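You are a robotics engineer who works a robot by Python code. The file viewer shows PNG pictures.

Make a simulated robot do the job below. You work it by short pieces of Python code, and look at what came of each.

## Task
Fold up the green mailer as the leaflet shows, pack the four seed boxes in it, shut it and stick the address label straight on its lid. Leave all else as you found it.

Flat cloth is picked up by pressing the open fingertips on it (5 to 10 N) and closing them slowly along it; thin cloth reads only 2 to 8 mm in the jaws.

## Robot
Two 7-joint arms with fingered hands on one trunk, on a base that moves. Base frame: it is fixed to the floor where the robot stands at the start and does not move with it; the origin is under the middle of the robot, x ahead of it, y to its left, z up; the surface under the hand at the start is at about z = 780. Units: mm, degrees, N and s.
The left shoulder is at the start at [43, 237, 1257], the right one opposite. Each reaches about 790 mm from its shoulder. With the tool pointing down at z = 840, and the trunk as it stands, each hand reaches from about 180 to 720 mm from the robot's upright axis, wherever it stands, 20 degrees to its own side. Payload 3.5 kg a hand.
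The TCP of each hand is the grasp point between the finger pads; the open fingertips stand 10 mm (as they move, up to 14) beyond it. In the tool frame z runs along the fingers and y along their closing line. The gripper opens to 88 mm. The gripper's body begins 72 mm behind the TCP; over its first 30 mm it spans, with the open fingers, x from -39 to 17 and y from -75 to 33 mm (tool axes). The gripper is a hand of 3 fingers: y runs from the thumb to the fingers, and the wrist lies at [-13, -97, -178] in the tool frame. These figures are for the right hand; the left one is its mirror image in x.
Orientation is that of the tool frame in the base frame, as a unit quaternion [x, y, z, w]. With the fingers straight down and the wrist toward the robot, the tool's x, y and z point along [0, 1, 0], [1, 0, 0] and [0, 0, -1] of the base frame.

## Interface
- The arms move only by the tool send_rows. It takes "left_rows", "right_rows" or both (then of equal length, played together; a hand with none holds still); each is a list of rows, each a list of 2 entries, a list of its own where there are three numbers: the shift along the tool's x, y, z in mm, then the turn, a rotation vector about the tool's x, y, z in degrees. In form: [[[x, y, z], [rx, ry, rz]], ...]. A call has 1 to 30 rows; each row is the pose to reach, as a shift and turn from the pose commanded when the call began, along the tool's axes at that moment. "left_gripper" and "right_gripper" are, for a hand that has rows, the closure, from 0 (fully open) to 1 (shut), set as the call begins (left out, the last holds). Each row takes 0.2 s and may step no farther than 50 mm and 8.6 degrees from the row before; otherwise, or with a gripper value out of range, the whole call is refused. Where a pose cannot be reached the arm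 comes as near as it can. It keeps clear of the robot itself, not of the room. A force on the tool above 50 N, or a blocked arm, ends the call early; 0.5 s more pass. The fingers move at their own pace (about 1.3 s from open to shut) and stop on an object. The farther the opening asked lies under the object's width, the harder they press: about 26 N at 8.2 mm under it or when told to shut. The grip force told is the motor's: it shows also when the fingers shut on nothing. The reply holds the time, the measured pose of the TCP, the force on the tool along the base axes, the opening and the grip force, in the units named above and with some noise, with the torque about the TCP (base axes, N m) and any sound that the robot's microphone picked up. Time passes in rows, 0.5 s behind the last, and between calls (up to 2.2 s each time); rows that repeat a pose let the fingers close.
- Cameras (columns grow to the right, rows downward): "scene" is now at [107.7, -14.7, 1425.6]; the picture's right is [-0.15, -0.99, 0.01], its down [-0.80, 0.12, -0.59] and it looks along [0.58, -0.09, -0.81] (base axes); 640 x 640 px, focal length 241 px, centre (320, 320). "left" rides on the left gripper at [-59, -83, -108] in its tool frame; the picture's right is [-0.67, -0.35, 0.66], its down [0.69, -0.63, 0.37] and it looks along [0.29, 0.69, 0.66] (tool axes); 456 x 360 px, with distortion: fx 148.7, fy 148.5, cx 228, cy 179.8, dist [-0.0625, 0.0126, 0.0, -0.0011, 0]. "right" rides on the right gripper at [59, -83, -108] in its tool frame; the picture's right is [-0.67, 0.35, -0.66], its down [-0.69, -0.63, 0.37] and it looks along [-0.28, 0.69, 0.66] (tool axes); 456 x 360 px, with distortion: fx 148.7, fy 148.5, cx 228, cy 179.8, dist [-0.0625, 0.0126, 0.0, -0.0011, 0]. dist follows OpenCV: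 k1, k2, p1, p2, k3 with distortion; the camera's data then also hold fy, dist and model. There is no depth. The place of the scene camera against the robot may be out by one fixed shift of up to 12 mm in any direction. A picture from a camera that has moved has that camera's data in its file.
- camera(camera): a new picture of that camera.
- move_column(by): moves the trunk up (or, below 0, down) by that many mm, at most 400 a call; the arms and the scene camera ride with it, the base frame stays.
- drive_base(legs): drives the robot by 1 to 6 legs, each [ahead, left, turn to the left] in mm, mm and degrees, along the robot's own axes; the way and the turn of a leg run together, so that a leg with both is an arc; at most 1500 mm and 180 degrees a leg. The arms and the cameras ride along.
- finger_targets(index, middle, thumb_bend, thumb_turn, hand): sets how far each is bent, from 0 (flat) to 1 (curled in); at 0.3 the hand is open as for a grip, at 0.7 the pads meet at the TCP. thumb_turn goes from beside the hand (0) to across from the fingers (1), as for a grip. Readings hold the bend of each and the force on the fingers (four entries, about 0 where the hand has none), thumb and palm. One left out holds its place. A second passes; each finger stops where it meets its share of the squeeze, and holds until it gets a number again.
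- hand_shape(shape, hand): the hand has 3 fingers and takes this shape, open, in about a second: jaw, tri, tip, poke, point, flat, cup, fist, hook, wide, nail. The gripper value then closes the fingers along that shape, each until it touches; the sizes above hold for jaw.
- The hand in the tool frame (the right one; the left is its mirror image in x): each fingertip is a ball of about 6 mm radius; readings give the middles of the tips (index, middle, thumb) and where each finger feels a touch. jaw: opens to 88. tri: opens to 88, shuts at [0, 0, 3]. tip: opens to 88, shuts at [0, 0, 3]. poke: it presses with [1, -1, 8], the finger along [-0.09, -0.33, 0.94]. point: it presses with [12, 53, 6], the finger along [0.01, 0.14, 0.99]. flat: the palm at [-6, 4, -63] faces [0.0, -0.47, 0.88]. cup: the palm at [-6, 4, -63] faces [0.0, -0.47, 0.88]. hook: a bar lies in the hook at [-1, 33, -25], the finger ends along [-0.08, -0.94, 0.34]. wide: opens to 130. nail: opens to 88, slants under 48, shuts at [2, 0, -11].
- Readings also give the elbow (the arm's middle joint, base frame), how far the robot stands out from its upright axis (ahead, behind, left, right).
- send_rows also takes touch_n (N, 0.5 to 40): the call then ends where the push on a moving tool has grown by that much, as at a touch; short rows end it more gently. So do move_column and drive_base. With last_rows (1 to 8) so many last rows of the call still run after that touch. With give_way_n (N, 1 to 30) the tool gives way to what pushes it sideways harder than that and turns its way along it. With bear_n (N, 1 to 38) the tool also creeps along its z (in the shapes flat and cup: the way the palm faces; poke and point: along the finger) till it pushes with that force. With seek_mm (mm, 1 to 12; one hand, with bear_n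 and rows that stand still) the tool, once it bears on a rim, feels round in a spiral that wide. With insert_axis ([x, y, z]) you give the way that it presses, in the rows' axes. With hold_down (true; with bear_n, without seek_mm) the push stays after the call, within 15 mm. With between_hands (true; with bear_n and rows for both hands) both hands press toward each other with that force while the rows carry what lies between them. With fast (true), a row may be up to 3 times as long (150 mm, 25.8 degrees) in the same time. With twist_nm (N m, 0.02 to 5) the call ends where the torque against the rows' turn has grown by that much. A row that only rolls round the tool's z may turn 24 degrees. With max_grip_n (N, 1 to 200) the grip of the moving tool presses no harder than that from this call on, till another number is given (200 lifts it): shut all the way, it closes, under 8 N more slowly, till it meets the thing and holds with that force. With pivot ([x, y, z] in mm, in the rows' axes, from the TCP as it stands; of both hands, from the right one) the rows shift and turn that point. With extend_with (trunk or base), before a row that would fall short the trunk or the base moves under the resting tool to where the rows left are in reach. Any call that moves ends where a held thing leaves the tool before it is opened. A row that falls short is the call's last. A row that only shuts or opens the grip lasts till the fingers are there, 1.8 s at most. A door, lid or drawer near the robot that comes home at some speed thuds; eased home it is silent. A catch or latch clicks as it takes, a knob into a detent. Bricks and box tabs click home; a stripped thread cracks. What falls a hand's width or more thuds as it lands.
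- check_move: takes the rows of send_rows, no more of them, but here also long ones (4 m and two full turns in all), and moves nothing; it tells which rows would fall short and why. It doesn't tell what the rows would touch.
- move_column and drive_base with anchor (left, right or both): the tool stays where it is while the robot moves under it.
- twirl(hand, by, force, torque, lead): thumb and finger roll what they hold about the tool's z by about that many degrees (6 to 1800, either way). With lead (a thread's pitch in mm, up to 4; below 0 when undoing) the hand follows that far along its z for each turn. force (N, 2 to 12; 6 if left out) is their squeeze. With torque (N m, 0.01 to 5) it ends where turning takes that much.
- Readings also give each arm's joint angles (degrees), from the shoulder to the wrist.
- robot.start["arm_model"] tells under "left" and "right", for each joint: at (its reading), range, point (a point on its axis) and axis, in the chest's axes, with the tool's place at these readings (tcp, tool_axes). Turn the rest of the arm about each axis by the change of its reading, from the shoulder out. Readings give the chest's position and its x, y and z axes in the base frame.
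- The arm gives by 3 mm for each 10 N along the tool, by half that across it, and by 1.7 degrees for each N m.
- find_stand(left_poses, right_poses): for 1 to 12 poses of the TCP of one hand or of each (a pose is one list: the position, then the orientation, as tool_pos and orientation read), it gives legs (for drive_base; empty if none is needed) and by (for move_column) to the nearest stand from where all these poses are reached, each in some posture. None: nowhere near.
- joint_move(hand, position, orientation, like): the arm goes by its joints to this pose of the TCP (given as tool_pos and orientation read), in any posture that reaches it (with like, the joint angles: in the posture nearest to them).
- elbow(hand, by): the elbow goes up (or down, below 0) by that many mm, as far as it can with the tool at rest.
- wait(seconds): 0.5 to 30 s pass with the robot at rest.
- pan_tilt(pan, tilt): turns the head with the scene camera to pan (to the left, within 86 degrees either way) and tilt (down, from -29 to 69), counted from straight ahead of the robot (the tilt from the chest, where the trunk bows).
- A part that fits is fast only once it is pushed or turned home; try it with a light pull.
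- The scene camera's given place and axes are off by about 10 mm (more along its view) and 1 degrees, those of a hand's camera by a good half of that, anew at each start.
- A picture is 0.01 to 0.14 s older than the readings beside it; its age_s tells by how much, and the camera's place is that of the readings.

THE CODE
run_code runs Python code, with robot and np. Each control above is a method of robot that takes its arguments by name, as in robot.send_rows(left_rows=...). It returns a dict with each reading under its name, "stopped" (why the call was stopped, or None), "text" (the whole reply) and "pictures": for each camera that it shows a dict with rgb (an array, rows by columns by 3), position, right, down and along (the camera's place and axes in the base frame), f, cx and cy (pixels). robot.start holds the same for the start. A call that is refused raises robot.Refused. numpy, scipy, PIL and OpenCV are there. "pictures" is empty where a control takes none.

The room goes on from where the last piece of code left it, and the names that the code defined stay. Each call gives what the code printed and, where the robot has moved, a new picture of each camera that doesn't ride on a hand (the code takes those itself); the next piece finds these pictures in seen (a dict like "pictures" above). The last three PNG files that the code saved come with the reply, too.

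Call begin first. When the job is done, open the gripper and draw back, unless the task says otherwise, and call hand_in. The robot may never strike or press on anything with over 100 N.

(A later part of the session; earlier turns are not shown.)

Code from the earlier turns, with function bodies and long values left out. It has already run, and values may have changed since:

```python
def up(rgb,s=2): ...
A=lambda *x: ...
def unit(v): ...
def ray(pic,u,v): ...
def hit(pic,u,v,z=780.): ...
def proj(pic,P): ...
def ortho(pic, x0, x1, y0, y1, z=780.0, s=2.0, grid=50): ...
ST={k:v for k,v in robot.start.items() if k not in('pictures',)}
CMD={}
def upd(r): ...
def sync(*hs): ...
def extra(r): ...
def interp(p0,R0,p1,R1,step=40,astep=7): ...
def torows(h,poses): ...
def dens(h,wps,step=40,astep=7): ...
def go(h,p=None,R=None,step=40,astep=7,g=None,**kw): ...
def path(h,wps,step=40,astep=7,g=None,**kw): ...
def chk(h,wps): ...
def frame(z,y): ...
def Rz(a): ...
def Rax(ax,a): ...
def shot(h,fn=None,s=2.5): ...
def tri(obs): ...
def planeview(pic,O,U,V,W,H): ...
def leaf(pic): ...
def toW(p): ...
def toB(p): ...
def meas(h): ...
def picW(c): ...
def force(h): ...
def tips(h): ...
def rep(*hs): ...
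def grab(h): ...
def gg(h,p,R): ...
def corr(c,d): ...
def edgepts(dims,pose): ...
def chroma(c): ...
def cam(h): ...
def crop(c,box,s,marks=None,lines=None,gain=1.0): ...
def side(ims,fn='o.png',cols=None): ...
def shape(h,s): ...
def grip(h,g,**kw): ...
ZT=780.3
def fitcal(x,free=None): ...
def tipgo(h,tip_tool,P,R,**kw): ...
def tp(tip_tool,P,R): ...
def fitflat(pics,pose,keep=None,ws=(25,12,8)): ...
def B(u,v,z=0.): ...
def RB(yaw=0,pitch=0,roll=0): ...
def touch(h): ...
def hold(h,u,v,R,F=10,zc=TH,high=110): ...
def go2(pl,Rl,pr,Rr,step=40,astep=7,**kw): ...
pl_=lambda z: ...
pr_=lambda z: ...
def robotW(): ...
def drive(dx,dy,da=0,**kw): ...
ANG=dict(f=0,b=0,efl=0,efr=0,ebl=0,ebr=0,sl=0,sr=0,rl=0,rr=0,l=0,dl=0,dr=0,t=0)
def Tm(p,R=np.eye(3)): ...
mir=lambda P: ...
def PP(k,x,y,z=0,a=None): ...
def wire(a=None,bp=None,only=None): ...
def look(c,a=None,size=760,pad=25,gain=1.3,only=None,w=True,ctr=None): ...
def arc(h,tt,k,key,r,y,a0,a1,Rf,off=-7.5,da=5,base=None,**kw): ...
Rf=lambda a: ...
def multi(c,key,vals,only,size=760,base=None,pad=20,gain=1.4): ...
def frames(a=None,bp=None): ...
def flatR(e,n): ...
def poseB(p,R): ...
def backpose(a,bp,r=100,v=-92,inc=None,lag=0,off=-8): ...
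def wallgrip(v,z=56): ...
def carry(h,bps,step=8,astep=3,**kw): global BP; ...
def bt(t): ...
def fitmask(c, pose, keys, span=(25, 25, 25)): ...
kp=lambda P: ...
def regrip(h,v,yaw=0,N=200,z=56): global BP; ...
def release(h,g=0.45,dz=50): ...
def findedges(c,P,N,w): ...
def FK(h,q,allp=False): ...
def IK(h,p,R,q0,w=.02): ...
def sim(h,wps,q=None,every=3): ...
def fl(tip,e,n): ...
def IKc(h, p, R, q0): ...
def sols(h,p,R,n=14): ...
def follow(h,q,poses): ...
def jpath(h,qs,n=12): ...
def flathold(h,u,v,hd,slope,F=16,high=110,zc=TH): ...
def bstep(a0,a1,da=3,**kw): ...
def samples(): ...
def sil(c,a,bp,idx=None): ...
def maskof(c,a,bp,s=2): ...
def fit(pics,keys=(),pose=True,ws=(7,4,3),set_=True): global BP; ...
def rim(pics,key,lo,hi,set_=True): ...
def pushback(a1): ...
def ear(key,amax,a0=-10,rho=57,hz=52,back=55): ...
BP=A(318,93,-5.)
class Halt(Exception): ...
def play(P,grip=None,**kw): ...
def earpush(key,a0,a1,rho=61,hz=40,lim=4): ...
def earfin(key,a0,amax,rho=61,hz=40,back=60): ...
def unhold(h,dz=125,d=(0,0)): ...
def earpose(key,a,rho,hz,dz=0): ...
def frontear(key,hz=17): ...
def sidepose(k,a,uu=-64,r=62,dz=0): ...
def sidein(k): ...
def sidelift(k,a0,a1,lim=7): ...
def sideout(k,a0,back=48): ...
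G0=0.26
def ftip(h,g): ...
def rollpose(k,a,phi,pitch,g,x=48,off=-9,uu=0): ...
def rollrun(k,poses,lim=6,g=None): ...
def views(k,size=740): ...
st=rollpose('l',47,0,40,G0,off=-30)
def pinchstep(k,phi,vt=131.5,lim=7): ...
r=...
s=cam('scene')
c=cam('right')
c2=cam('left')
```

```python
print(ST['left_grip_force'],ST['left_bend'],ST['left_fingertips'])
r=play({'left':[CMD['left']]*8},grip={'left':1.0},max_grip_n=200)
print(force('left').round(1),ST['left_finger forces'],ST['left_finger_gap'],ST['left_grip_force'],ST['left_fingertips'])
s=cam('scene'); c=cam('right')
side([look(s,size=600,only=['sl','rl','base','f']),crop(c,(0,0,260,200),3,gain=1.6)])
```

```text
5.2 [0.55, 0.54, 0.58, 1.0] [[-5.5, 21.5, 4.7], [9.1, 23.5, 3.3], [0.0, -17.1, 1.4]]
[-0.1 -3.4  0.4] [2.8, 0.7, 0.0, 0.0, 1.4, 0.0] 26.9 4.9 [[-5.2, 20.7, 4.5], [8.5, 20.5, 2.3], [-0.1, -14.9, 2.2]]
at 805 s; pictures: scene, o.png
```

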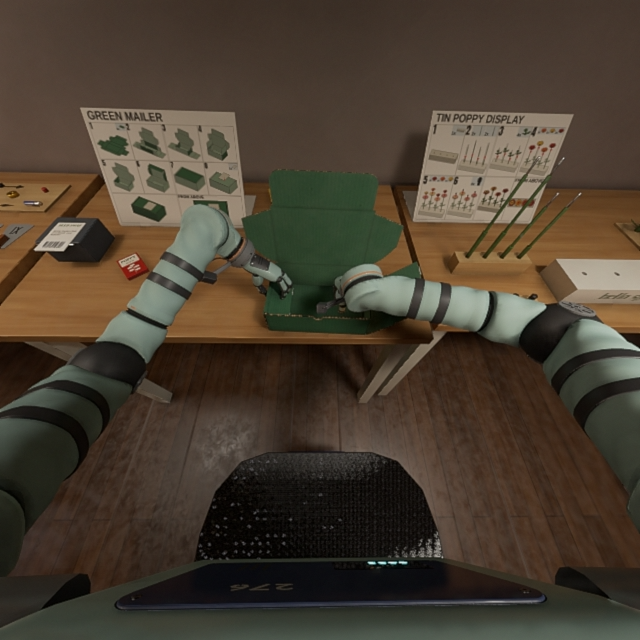

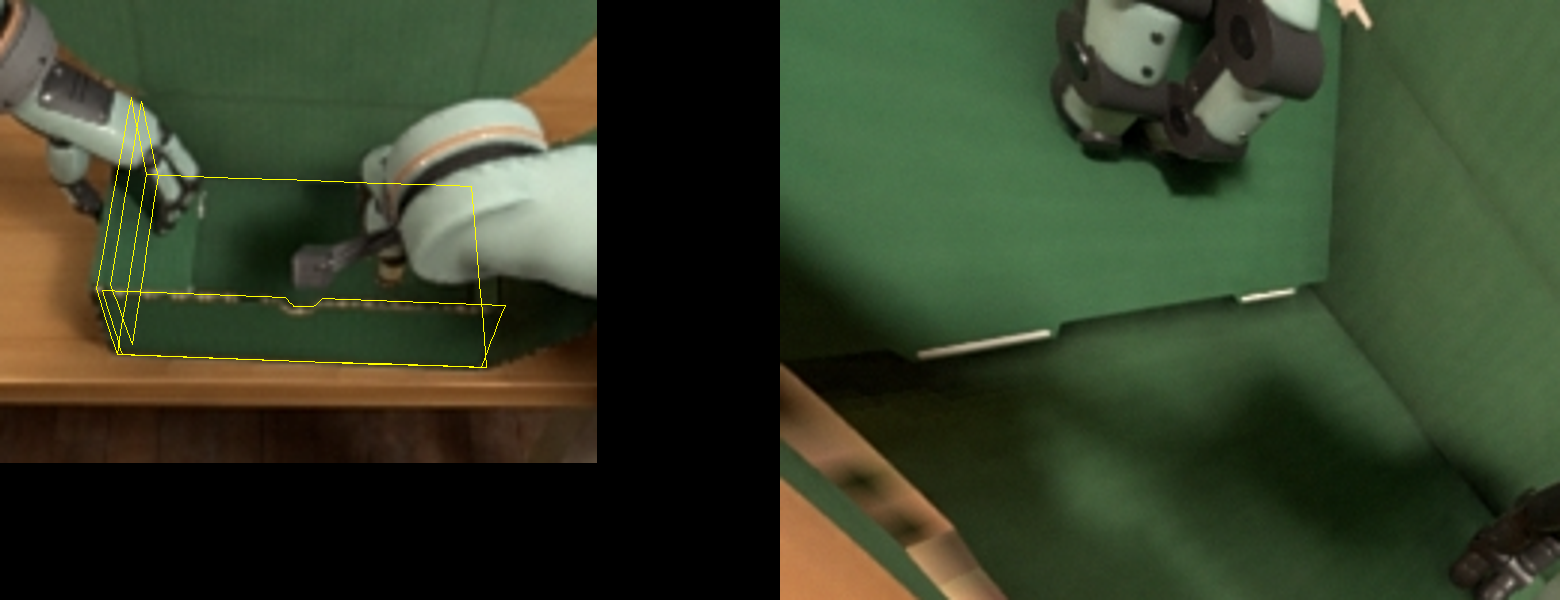

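```python
def ft(h,**kw):
    r=upd(robot.finger_targets(hand=h,**kw)); extra(r)
    print(force(h).round(1),ST[h+'_finger forces'],ST[h+'_finger_gap'],ST[h+'_grip_force'],ST[h+'_bend'],[(Rz(-BP[2])@(t-B(0,0,0))).round().tolist() for t in tips(h)])
    return r
r=ft('left',index=0.68,middle=0.68)
s=cam('scene'); c=cam('right')
side([look(s,size=600,only=['sl','rl','base','f']),crop(c,(0,0,260,200),3,gain=1.6)])
```

```text
[ 0.3 -2.7  0. ] [2.6, 1.6, 0.0, 0.0, 2.1, 0.1] 15.7 2.8 [0.59, 0.59, 0.59, 1.0] [[-11.0, 101.0, 49.0], [5.0, 100.0, 49.0], [-4.0, 132.0, 54.0]]
at 806 s; pictures: scene, o.png
```

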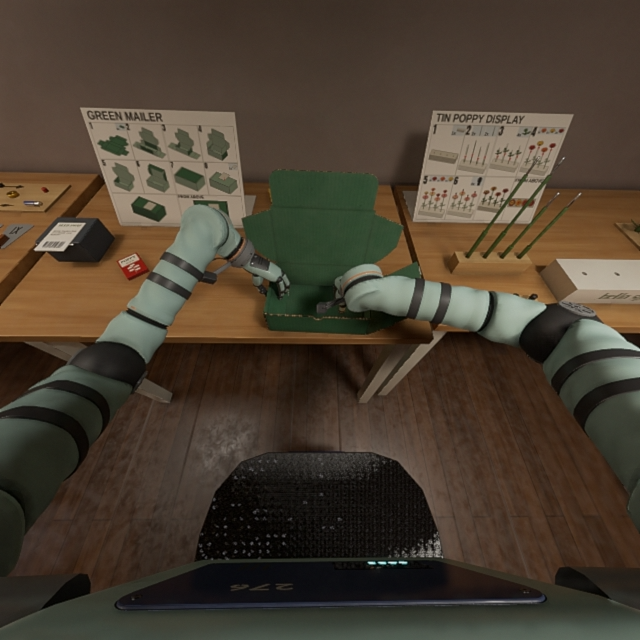

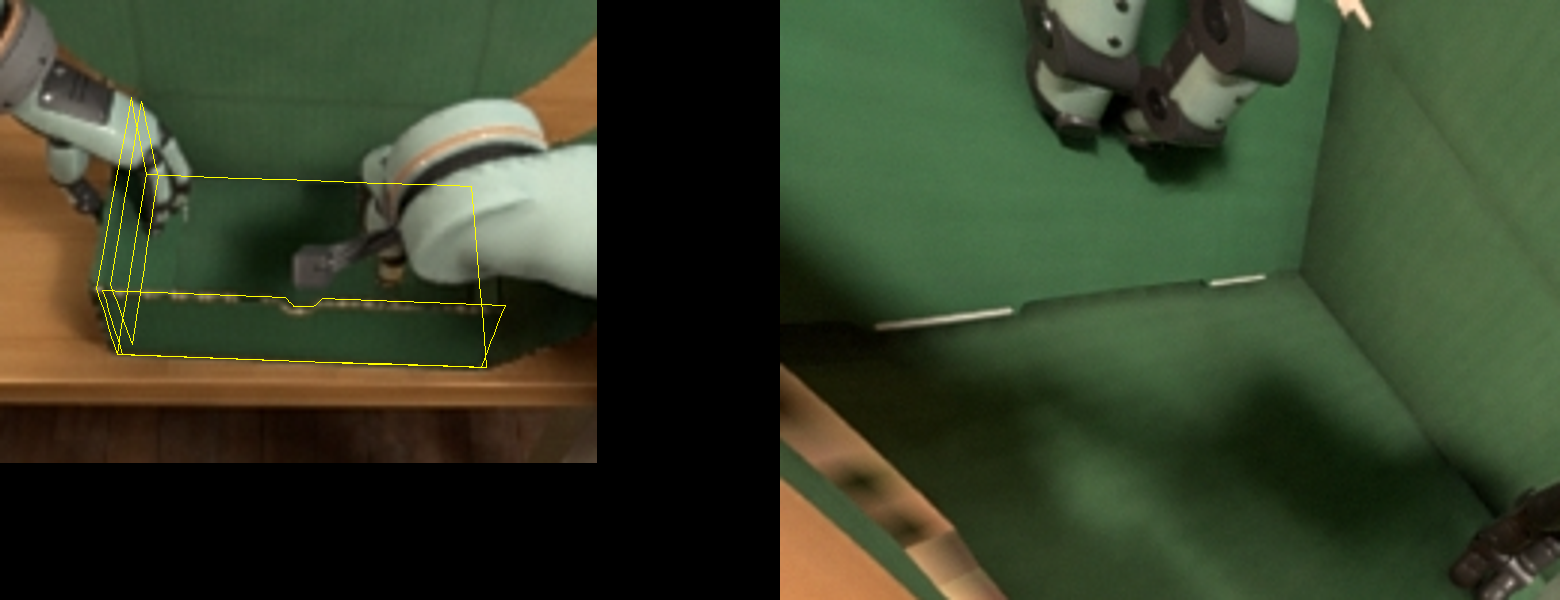

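```python
for k in range(3):
    r=upd(robot.wait(seconds=1.2)); extra(r)
    print(force('left').round(1),ST['left_finger forces'],ST['left_finger_gap'],ST['left_bend'],[(Rz(-BP[2])@(t-B(0,0,0))).round().tolist() for t in tips('left')])
s=cam('scene'); c=cam('right')
side([look(s,size=600,only=['sl','rl','base','f']),crop(c,(0,0,260,200),3,gain=1.6)])
```

```text
[ 0.2 -1.6 -0.1] [2.4, 1.4, 0.1, 0.0, 2.2, 0.1] 15.4 [0.59, 0.59, 0.59, 1.0] [[-11.0, 101.0, 49.0], [5.0, 100.0, 49.0], [-4.0, 132.0, 54.0]]
[ 0.1 -1.2  0.7] [2.8, 0.8, 0.1, 0.0, 2.2, 0.0] 14.3 [0.6, 0.6, 0.59, 1.0] [[-11.0, 102.0, 50.0], [5.0, 101.0, 51.0], [-4.0, 130.0, 54.0]]
[ 0.5 -1.6 -0.4] [2.7, 0.6, 0.0, 0.0, 2.1, 0.1] 14.2 [0.6, 0.6, 0.59, 1.0] [[-11.0, 102.0, 50.0], [5.0, 101.0, 51.0], [-4.0, 130.0, 54.0]]
at 810 s; pictures: scene, o.png
```

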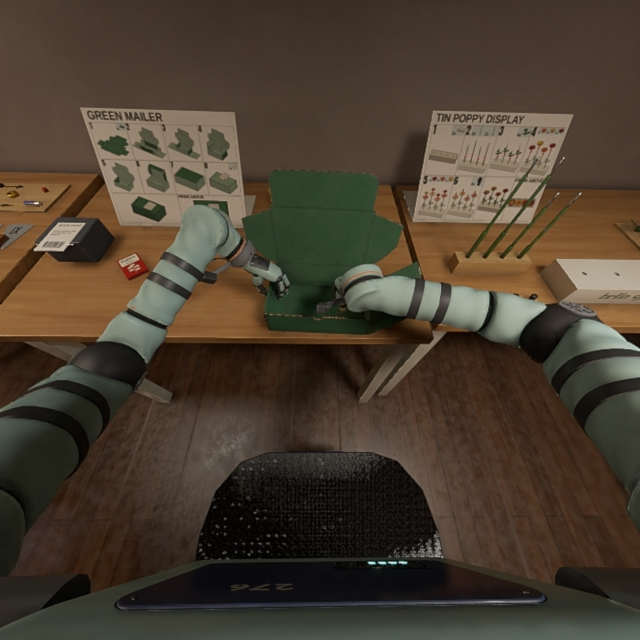

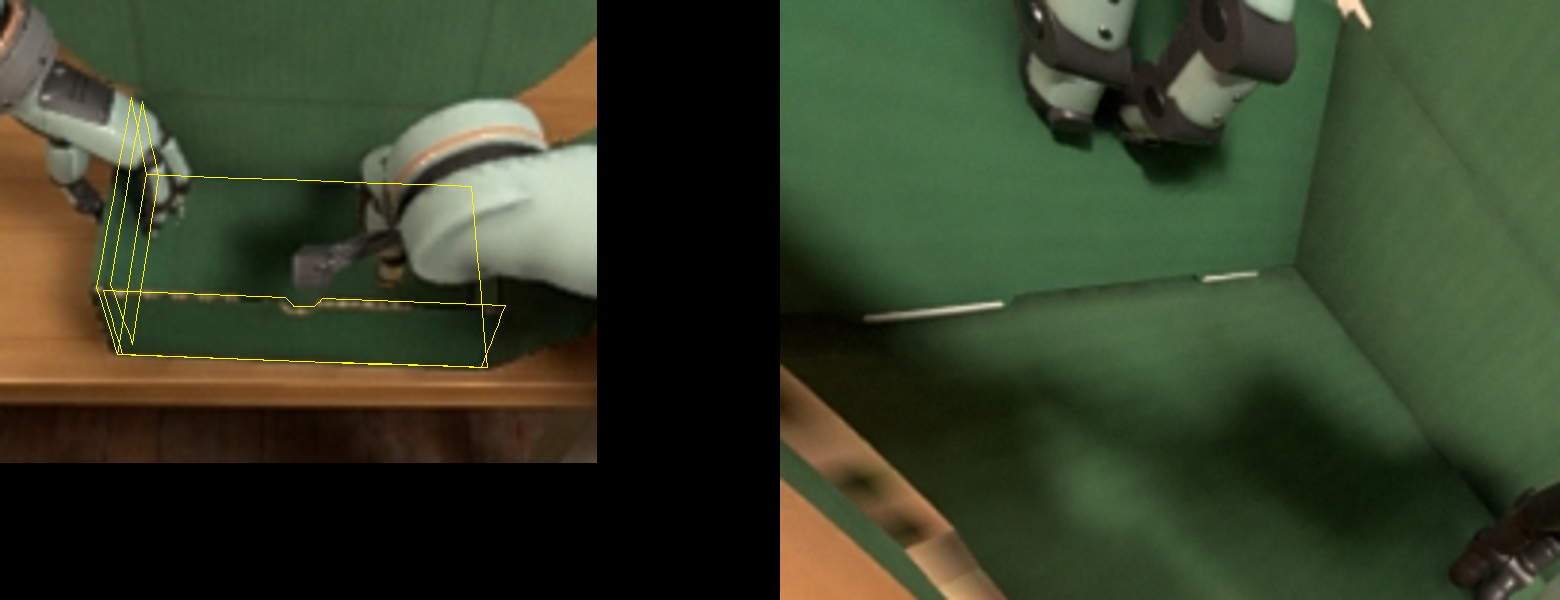

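```python
r=ft('left',index=0.8,middle=0.8)
r=ft('left',index=0.85,middle=0.85)
s=cam('scene'); c=cam('right')
side([look(s,size=600,only=['sl','rl','base','f']),crop(c,(0,0,260,200),3,gain=1.6)])
```

```text
[ 0.4 -6.5  0.1] [4.3, 5.0, 0.0, 0.1, 4.5, 0.0] 12.7 7.0 [0.64, 0.65, 0.59, 1.0] [[-8.0, 102.0, 51.0], [6.0, 103.0, 51.0], [-3.0, 130.0, 53.0]]
[ 0.1 -8.7  0.1] [5.3, 8.3, 0.0, 0.1, 5.4, 0.0] 11.7 9.8 [0.67, 0.68, 0.6, 1.0] [[-8.0, 104.0, 52.0], [4.0, 105.0, 52.0], [-2.0, 131.0, 54.0]]
at 812 s; pictures: scene, o.png
```

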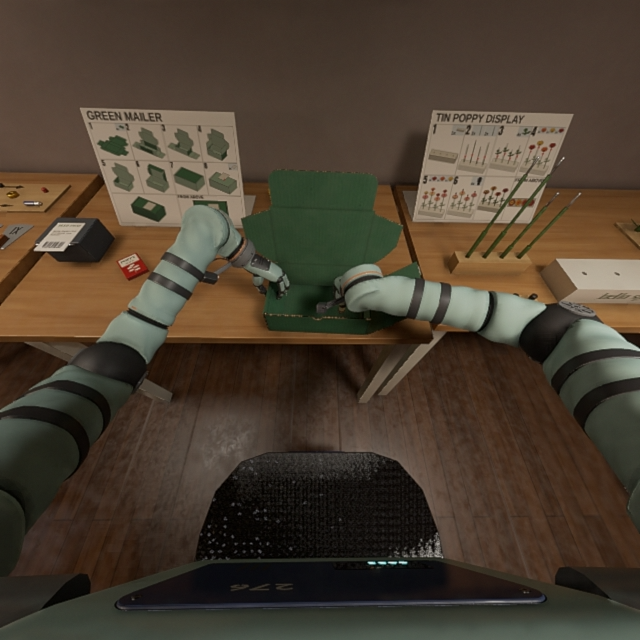

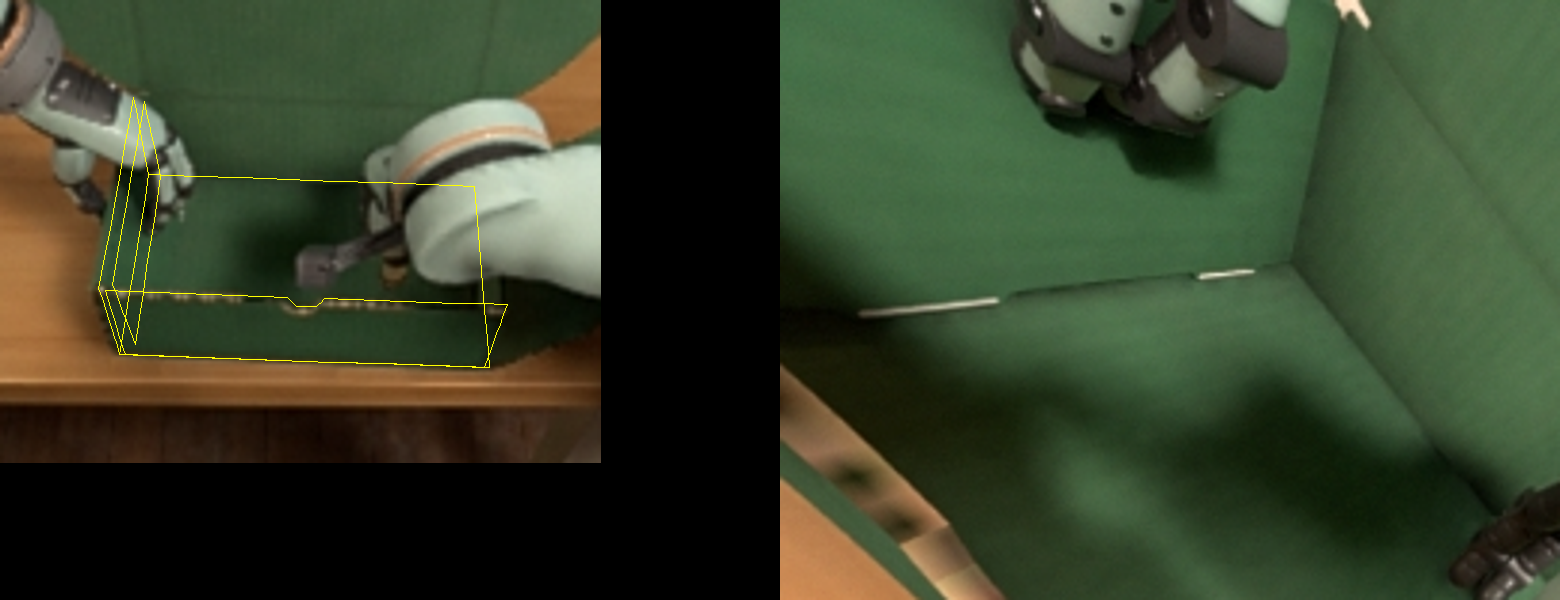

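```python
def toBox(P): return Rz(-BP[2])@(A(P)-B(0,0,0))
for u,v in((860,314),(998,300),(1199,276),(1253,272),(1020,292),(1190,273),(1290,262)):
    print([toBox(hit(c,(u-780)/3,v/3,ZT+z)).round(1).tolist() for z in(3,6,9)])
rep()
crop(c,(0,60,200,160),7,None,[[B(u0,112,3),B(u1,112,3),B(u1,117,3),B(u0,117,3),B(u0,112,3)] for u0,u1 in((25,57),(-57,-25))]+[[B(77,100,3),B(77,-50,3)]],gain=2).save('o.png')
```

```text
[[-50.1, 95.4, 3.0], [-50.9, 92.9, 6.0], [-51.8, 90.4, 9.0]]
[[-26.3, 95.2, 3.0], [-27.8, 92.7, 6.0], [-29.2, 90.3, 9.0]]
[[31.9, 94.8, 3.0], [29.0, 92.3, 6.0], [26.1, 89.9, 9.0]]
[[54.8, 93.8, 3.0], [51.4, 91.3, 6.0], [47.9, 88.9, 9.0]]
[[-20.6, 96.7, 3.0], [-22.2, 94.2, 6.0], [-23.7, 91.7, 9.0]]
[[29.6, 96.4, 3.0], [26.7, 93.8, 6.0], [23.9, 91.3, 9.0]]
[[76.9, 96.4, 3.0], [72.9, 93.9, 6.0], [68.9, 91.4, 9.0]]
t=811.7 stopped=None
 left p=[390.5 153.5 835.1] z=[ 0.   -0.01 -1.  ] y=[-0.04 -1.    0.01] F=[ 0.1 -8.7  0.1] gap=11.7 grip=9.8 ff=[5.3, 8.3, 0.0, 0.1, 5.4, 0.0] J=[50, 25, -20, 77, 105, -108, -26]
    tips=[[384.7, 144.3, 832.1], [396.6, 144.3, 832.7], [391.6, 170.9, 833.8]]
 right p=[397.  -11.8 792.1] z=[ 0.01  0.01 -1.  ] y=[0.99 0.11 0.01] F=[-0.1  3.2 20.7] gap=35.5 grip=0.6 ff=[8.0, 1.3, 0.0, 0.0, 11.5, 0.0] J=[64, 36, -70, 96, 52, -82, 97]
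    tips=[[419.0, -4.7, 789.2], [420.9, -19.1, 788.5], [374.2, -13.7, 789.6]]
at 812 s; pictures: o.png
```

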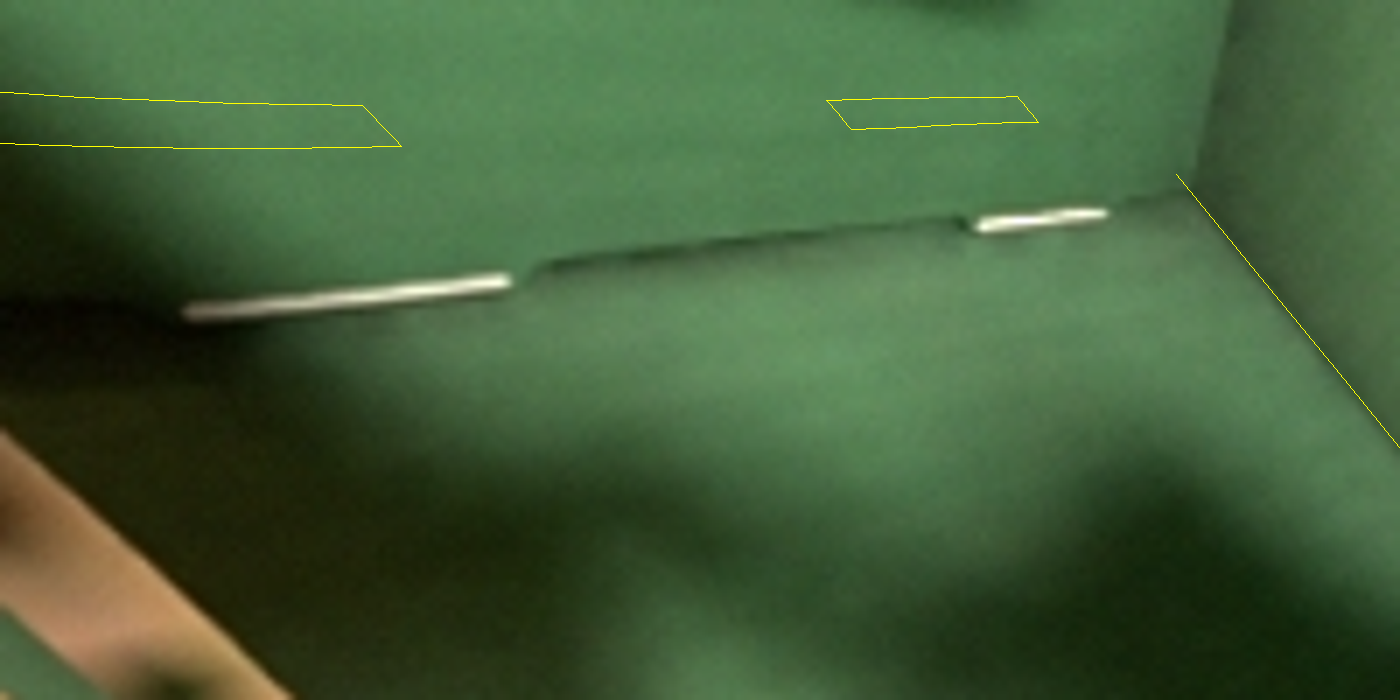

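```python
r=ft('left',index=0.52,middle=0.52)
sync('left')
r=go('left',B(0,114.5,33),RB(-90,0),step=3,touch_n=5)
print(force('left').round(1),ST['left_finger forces'],[toBox(t).round().tolist() for t in tips('left')])
r=ft('left',index=0.72,middle=0.72)
r=ft('left',index=0.78,middle=0.78)
c=cam('right')
crop(c,(0,40,220,170),5,None,[[B(u0,112,3),B(u1,112,3),B(u1,117,3),B(u0,117,3),B(u0,112,3)] for u0,u1 in((25,57),(-57,-25))],gain=2).save('o.png')
```

```text
[-0.9 -1.4  0.9] [0.1, 1.6, 0.1, 0.0, 0.0, 0.0] 31.3 0.8 [0.48, 0.52, 0.58, 1.0] [[-13.0, 88.0, 52.0], [3.0, 91.0, 52.0], [-4.0, 134.0, 55.0]]
   !! left off by 3.8 [ 1.1  2.3 -2.8]
[-0.4 -1.9 -0.6] [0.7, 0.6, 0.0, 0.1, 0.1, 0.1] [[-6.0, 92.0, 27.0], [5.0, 91.0, 28.0], [1.0, 133.0, 29.0]]
[-1.4 -4.   0.8] [1.9, 2.9, 0.0, 0.0, 0.6, 0.0] 21.7 2.5 [0.57, 0.57, 0.58, 1.0] [[-4.0, 95.0, 28.0], [10.0, 95.0, 27.0], [2.0, 131.0, 30.0]]
[-1.8 -7.8  3.2] [4.3, 7.2, 0.0, 0.0, 2.8, 0.1] 20.1 7.1 [0.57, 0.58, 0.58, 1.0] [[-5.0, 96.0, 28.0], [10.0, 96.0, 27.0], [2.0, 130.0, 32.0]]
at 818 s; pictures: scene, o.png
```

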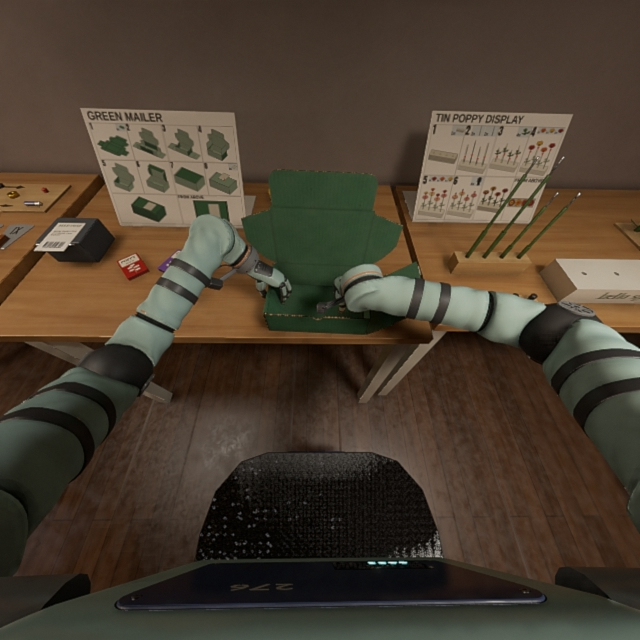

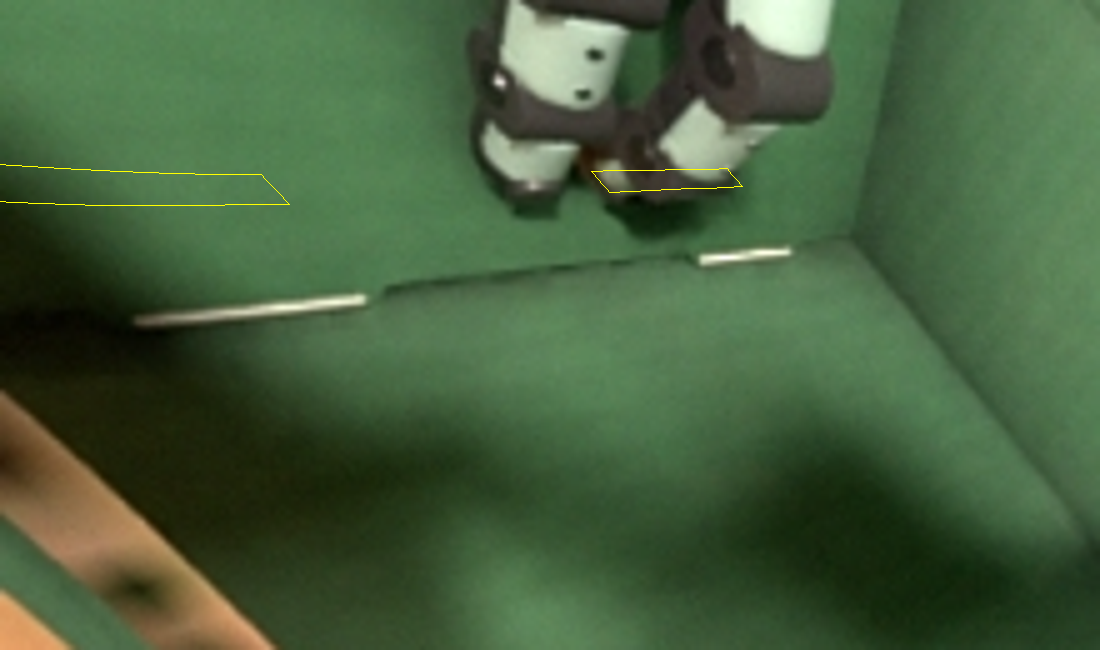

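```python
def tabview(k,fn='o.png'):
    o='right' if k=='l' else 'left'; sg=1 if k=='l' else -1
    c=cam(o); uv=proj(c,[B(-70,sg*110,3),B(75,sg*110,3),B(-70,sg*85,3),B(75,sg*85,3),B(0,sg*100,45)]); x0,y0=np.maximum(uv.min(0)-15,0); x1,y1=np.minimum(uv.max(0)+15,[456,360])
    im=crop(c,(x0,y0,x1,y1),min(5,900/(x1-x0)),None,[[B(u0,sg*112,3),B(u1,sg*112,3),B(u1,sg*117,3),B(u0,sg*117,3),B(u0,sg*112,3)] for u0,u1 in((25,57),(-57,-25))],gain=2); im.save(fn); return c
def st8(h): print(force(h).round(1),ST[h+'_finger forces'],ST[h+'_finger_gap'],ST[h+'_grip_force'],[toBox(t).round().tolist() for t in tips(h)])
r=play({'left':[CMD['left']]*10},grip={'left':1.0},max_grip_n=200); st8('left')
c=tabview('l')
```

```text
!! left off by 3.0 [-0.5  1.4 -2.6]
[0.1 0.9 1.1] [13.8, 6.9, 0.1, 0.0, 23.0, 0.0] 4.7 26.6 [[-5.0, 112.0, 28.0], [7.0, 111.0, 28.0], [-1.0, 128.0, 29.0]]
at 820 s; pictures: scene, o.png
```

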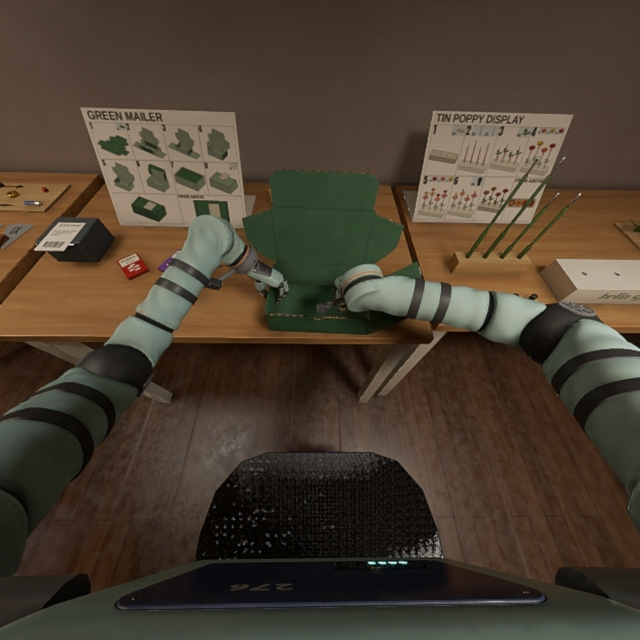

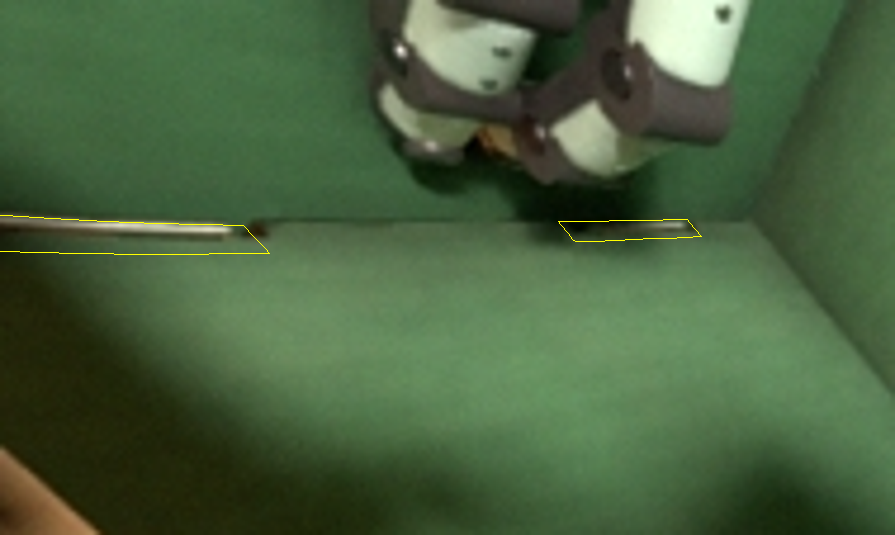

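```python
print([k for k in r if not k.startswith(('left_','right_'))], r['text'].split('\n')[-3:])
sync('left')
play({'left':[CMD['left']]*5},grip={'left':0.5}); st8('left')
c=tabview('l')
go('left',CMD['left'][0]+[0,0,90],step=15)
ANG.update(sl=90,rl=180)
s=cam('scene'); c2=cam('left')
side([look(s,size=700,w=False),look(c2,size=700,w=False,only=['sl','rl','base'])],'a.png')
```

```text
['stopped', 'text', 'time_s', "left joints allow a turn about the tool's z of", 'trunk travel left (down, up)', 'robot x, y, heading', 'stands out', 'chest position', 'chest axes', 'head pan, tilt', 'pictures'] ['chest position: [-122.7, -406.3, 1143.6]', 'chest axes: [[0.9874, -0.0612, -0.1457], [0.0617, 0.9981, -0.0007], [0.1455, -0.0083, 0.9893]]', 'head pan, tilt: [0.0, 50.1]']
   >> heard: click, click
[-0.4 -0.   0.2] [0.1, 0.0, 0.0, 0.0, 0.0, 0.0] 43.5 0.1 [[-7.0, 87.0, 27.0], [8.0, 88.0, 27.0], [-1.0, 145.0, 27.0]]
at 824 s; pictures: scene, o.png, a.png
```

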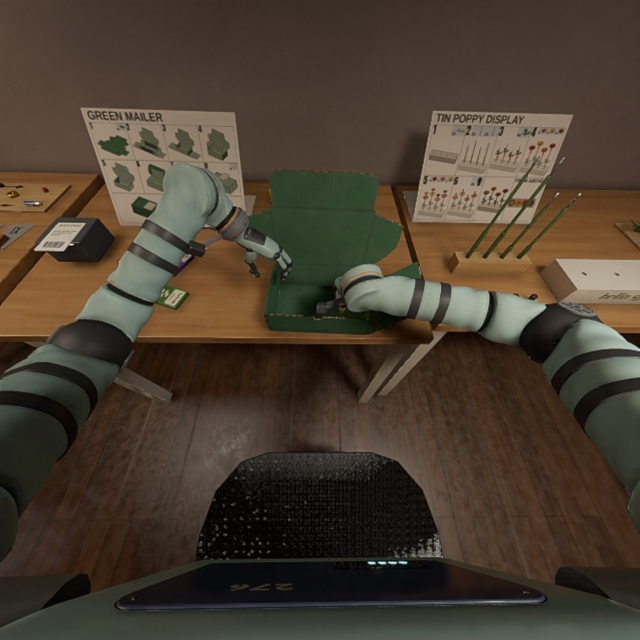

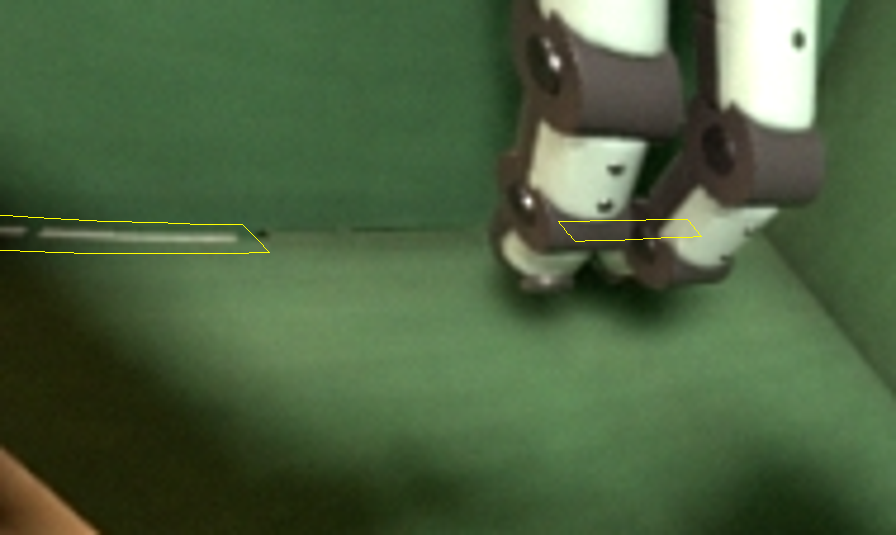

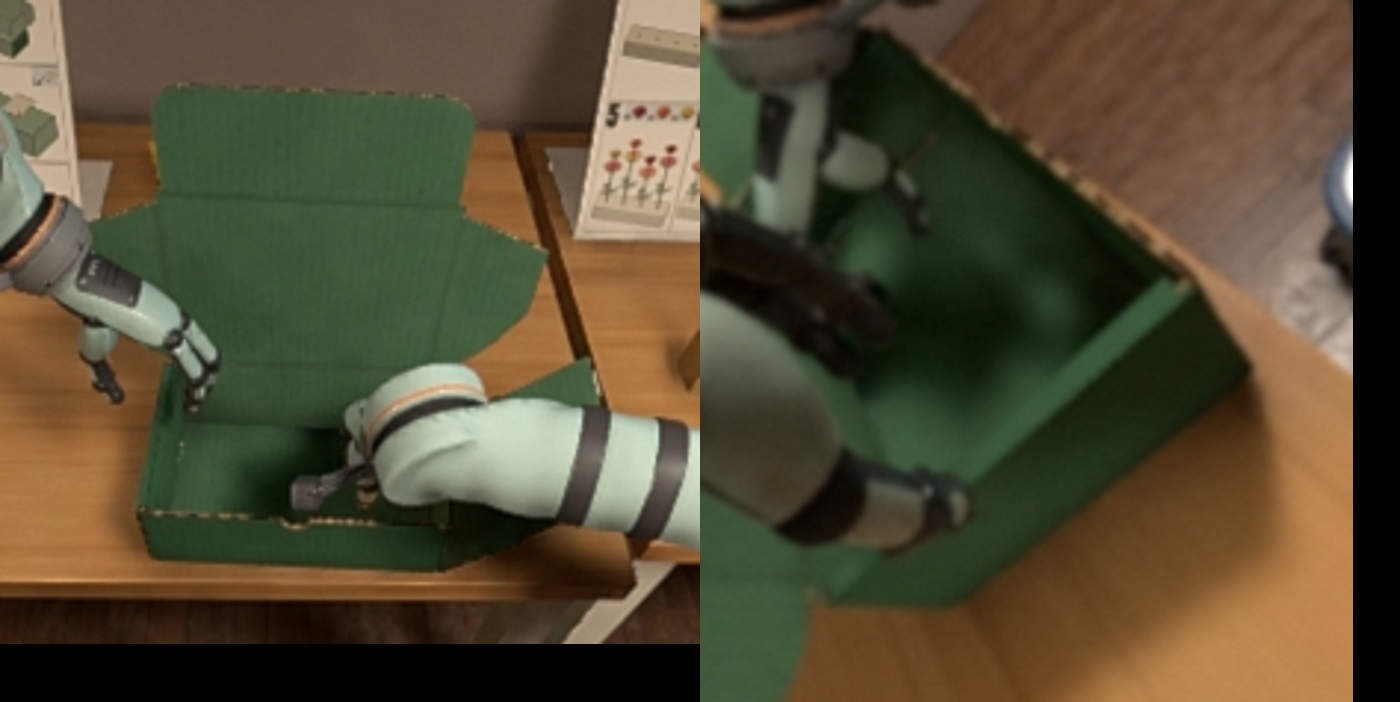

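```python
unhold('right',dz=150)
go('right',B(-30,-200,190),RB(60,10),g=G0)
go('left',B(0,60,150),RB(-15),g=0.6)
s=cam('scene'); c=cam('left'); c2=cam('right'); fit([s,c,c2],['b','sr'],ws=(10,6,3)); rim([s,c,c2],'f',80,100)
hold('left',8,50,RB(-8),F=20,high=130)
a0=ANG['sr']
st=rollpose('r',a0,0,40,G0,off=-30)
r=chk('right',[(st[0]+B(0,-30,75)-B(0,0,0),st[1]),st,rollpose('r',90,0,25,G0),rollpose('r',90,90,15,G0),rollpose('r',90,178,0,.9,x=50)])
for nm,t in(('wrist',[-13,-97,-178]),('cam',[58,-84,-107]),('thumb',[0,-38,2])): print(nm,(st[0]+st[1]@A(t)).round())
side([look(s,size=700),up(c2['rgb'],1.7)])
```

```text
!! right off by 9.4 [ 0.8 -1.9 -9.2]
   !! right off by 3.8 [-1.9  3.3  0.1]
fit [390.1  40.7  -2.5] {'b': 86.5, 'sr': 45.0} sd [0.2 0.2 0.1 0.1 0.3] n [168, 62, 152] med 0.39
rim f 89.5 [(88.0, 0.068), (90.0, 0.049), (89.5, 0.06)]
   >> stopped in row 7 (left hand): the force on the tool changed by as much as was asked; the commanded pose now lies on the row's line, as far along as the tool got
every row is in reach
right fingertips at the last pose, as now bent (base frame): [[379.0, -517.0, 811.0], [393.0, -518.0, 811.0], [376.0, -594.0, 812.0]]
wrist [ 381. -416.  908.]
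cam [ 313. -358.  862.]
thumb [ 375. -255.  808.]
at 838 s; pictures: scene, o.png
```

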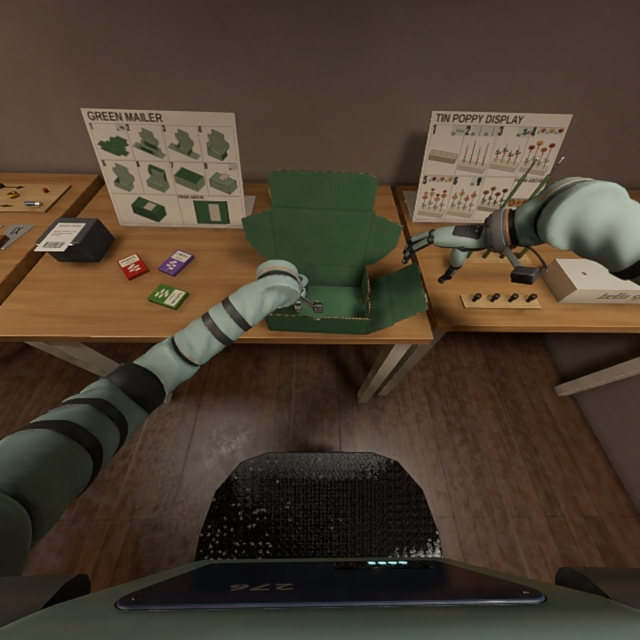

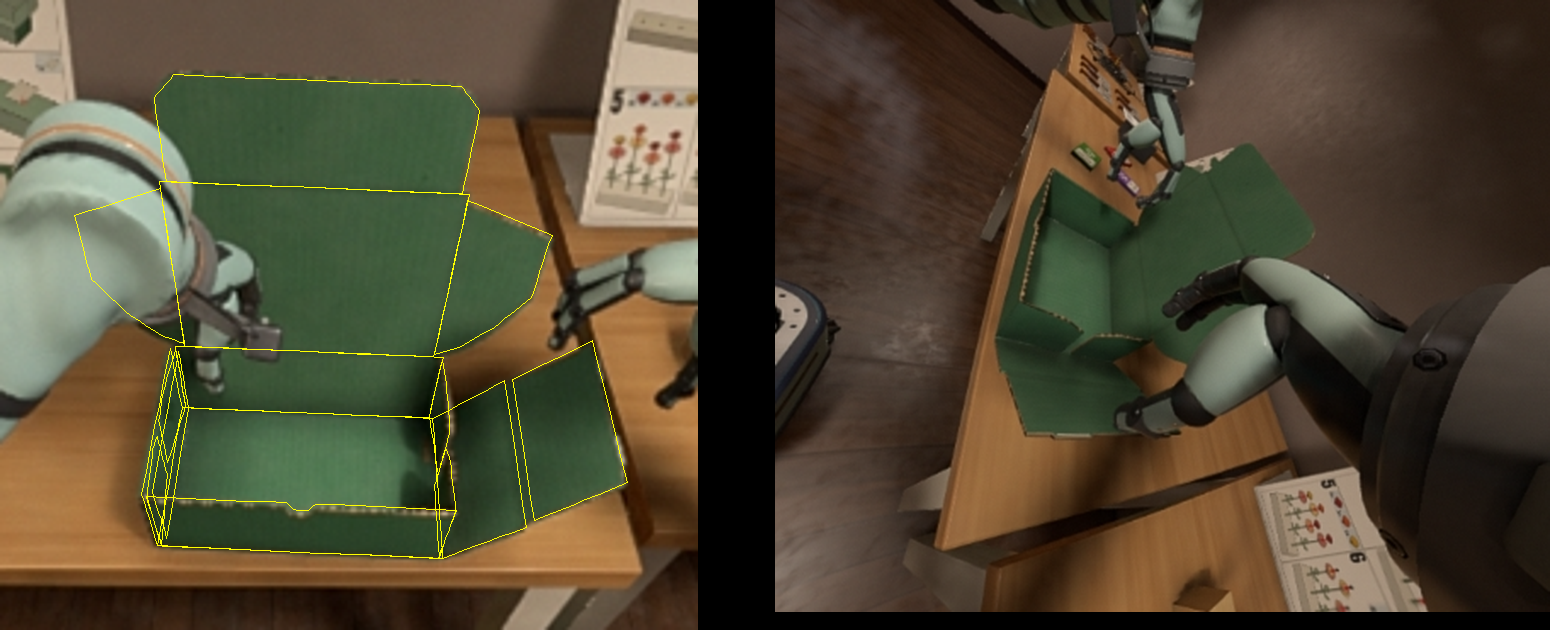

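```python
path('right',[(st[0]+B(0,-30,75)-B(0,0,0),st[1])],step=30)
r=rollrun('r',[(st[0]+B(0,-25,40)-B(0,0,0),st[1]),st],lim=3)
if not r.get('bad'): r=rollrun('r',[rollpose('r',a,0,40-15*(a-a0)/(90-a0),G0) for a in np.linspace(a0,89,10)])
if not r.get('bad'): r=rollrun('r',[rollpose('r',90,p,25-10*p/90,G0) for p in np.linspace(0,45,10)]); ANG.update(sr=90,rr=45)
if not r.get('bad'): r=rollrun('r',[rollpose('r',90,p,25-10*p/90,G0) for p in np.linspace(45,90,10)[1:]]); ANG['rr']=90
def pinchstep(k,phi,vt=131.5,lim=7):
    x=np.interp(phi,[90,105,135,165],[48,48,47,51]); pitch=np.interp(phi,[90,105,160],[15,15,0])
    P=PP('r'+k,x,0,-9,{'s'+k:90,'r'+k:phi}); vf=abs(toBox(P)[1])
    D=(vt-vf)/np.cos(np.radians(pitch)); g=float(np.clip((100-D)/88,G0,1))
    print(phi,round(g,2),end=' ')
    r=rollrun(k,[rollpose(k,90,phi,pitch,g,x=x)],lim=lim,g=g); ANG['r'+k]=phi; return r
for phi in(98,112,124,135,146,156,165):
    if r.get('bad'): break
    r=pinchstep('r',phi)
st8('right'); c=tabview('r')
```

```text
[ 0.2 -0.7 -0.1] [0.0, 0.0, 0.1, 0.0, 0.0, 0.1] gap 63.1 [[-9.0, -245.0, 60.0], [7.0, -247.0, 59.0], [-4.0, -281.0, 31.0]] hold [ 2.   1.9 19.9]
[-0.1 -0.1  0.4] [0.0, 0.6, 0.0, 0.0, 0.0, 0.1] gap 64.0 [None, [5.0, -123.0, 149.0], None] hold [-0.3  0.9 18.2]
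[ 0.8 -2.2  0.7] [2.4, 0.0, 0.1, 0.1, 0.1, 0.1] gap 64.0 [[-9.0, -86.0, 124.0], None, None] hold [ 0.4  0.3 18.5]
[ 0.8 -0.6  2.1] [0.0, 2.1, 0.0, 0.0, 0.1, 0.0] gap 63.8 [None, [8.0, -65.0, 90.0], None] hold [-0.9  0.4 17.8]
98 0.37    >> stopped in row 2 (right hand): the force on the tool changed by as much as was asked; the commanded pose now lies on the row's line, as far along as the tool got
[-1.   0.   1.3] [0.1, 1.5, 0.0, 0.0, 0.0, 0.0] gap 56.9 [None, [7.0, -68.0, 86.0], None] hold [ 0.9  0.8 17.9]
[-1.   0.   1.3] [0.1, 1.5, 0.0, 0.0, 0.0, 0.0] 56.9 0.1 [[-6.0, -68.0, 92.0], [9.0, -70.0, 92.0], [-1.0, -135.0, 74.0]]
at 855 s; pictures: scene, o.png
```

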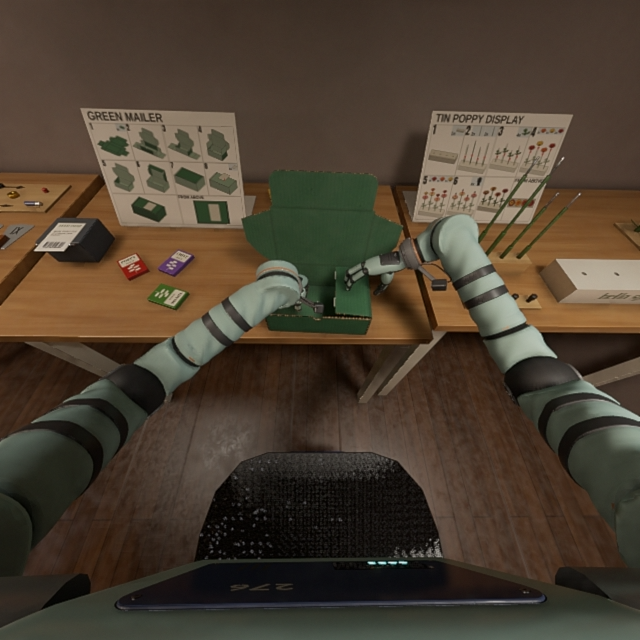

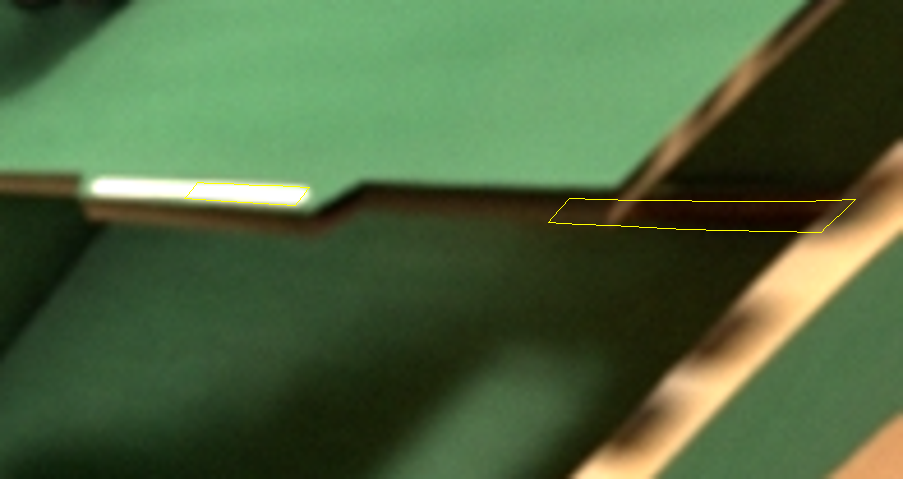

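```python
r={}
for phi in(102,114,125,136,146,156,165):
    if r.get('bad'): break
    r=pinchstep('r',phi,vt=133.5,lim=9)
st8('right'); c=tabview('r')
```

```text
102 0.35 [ 0.2 -1.   1. ] [0.1, 1.8, 0.0, 0.0, 0.1, 0.0] gap 58.7 [None, [7.0, -63.0, 78.0], None] hold [ 1.   1.2 20. ]
114 0.37 [-0.2  1.6  1.2] [0.1, 1.5, 0.0, 0.0, 0.0, 0.0] gap 56.7 [None, [7.0, -66.0, 67.0], None] hold [ 1.3  0.3 20.2]
125 0.41 [ 0.5 -0.1  1.9] [0.4, 1.0, 0.0, 0.1, 0.0, 0.0] gap 47.2 [[-6.0, -75.0, 60.0], [11.0, -71.0, 58.0], None] hold [ 1.1  0.3 20.4]
136 0.47 [0.4 0.6 2.2] [1.2, 1.7, 0.1, 0.1, 0.0, 0.0] gap 45.0 [[-8.0, -76.0, 52.0], [8.0, -73.0, 51.0], None] hold [ 0.6 -0.5 20. ]
146 0.52 [-0.7  1.6  2.6] [1.7, 1.3, 0.0, 0.1, 0.0, 0.0] gap 42.1 [[-7.0, -83.0, 46.0], [9.0, -82.0, 45.0], None] hold [ 1.2  0.4 20.4]
156 0.59 [-0.4  1.5  1.9] [1.9, 0.7, 0.1, 0.1, 0.1, 0.0] gap 35.6 [[-7.0, -88.0, 40.0], [7.0, -87.0, 39.0], None] hold [ 1.  -0.3 21.4]
165 0.66 [0.5 1.6 2.2] [2.1, 0.5, 0.0, 0.1, 0.2, 0.0] gap 30.6 [[-7.0, -95.0, 33.0], [7.0, -94.0, 34.0], None] hold [ 1.  -0.5 20.5]
[0.5 1.6 2.2] [2.1, 0.5, 0.0, 0.1, 0.2, 0.0] 30.6 6.8 [[-7.0, -90.0, 35.0], [7.0, -89.0, 34.0], [-2.0, -126.0, 37.0]]
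at 861 s; pictures: scene, o.png
```

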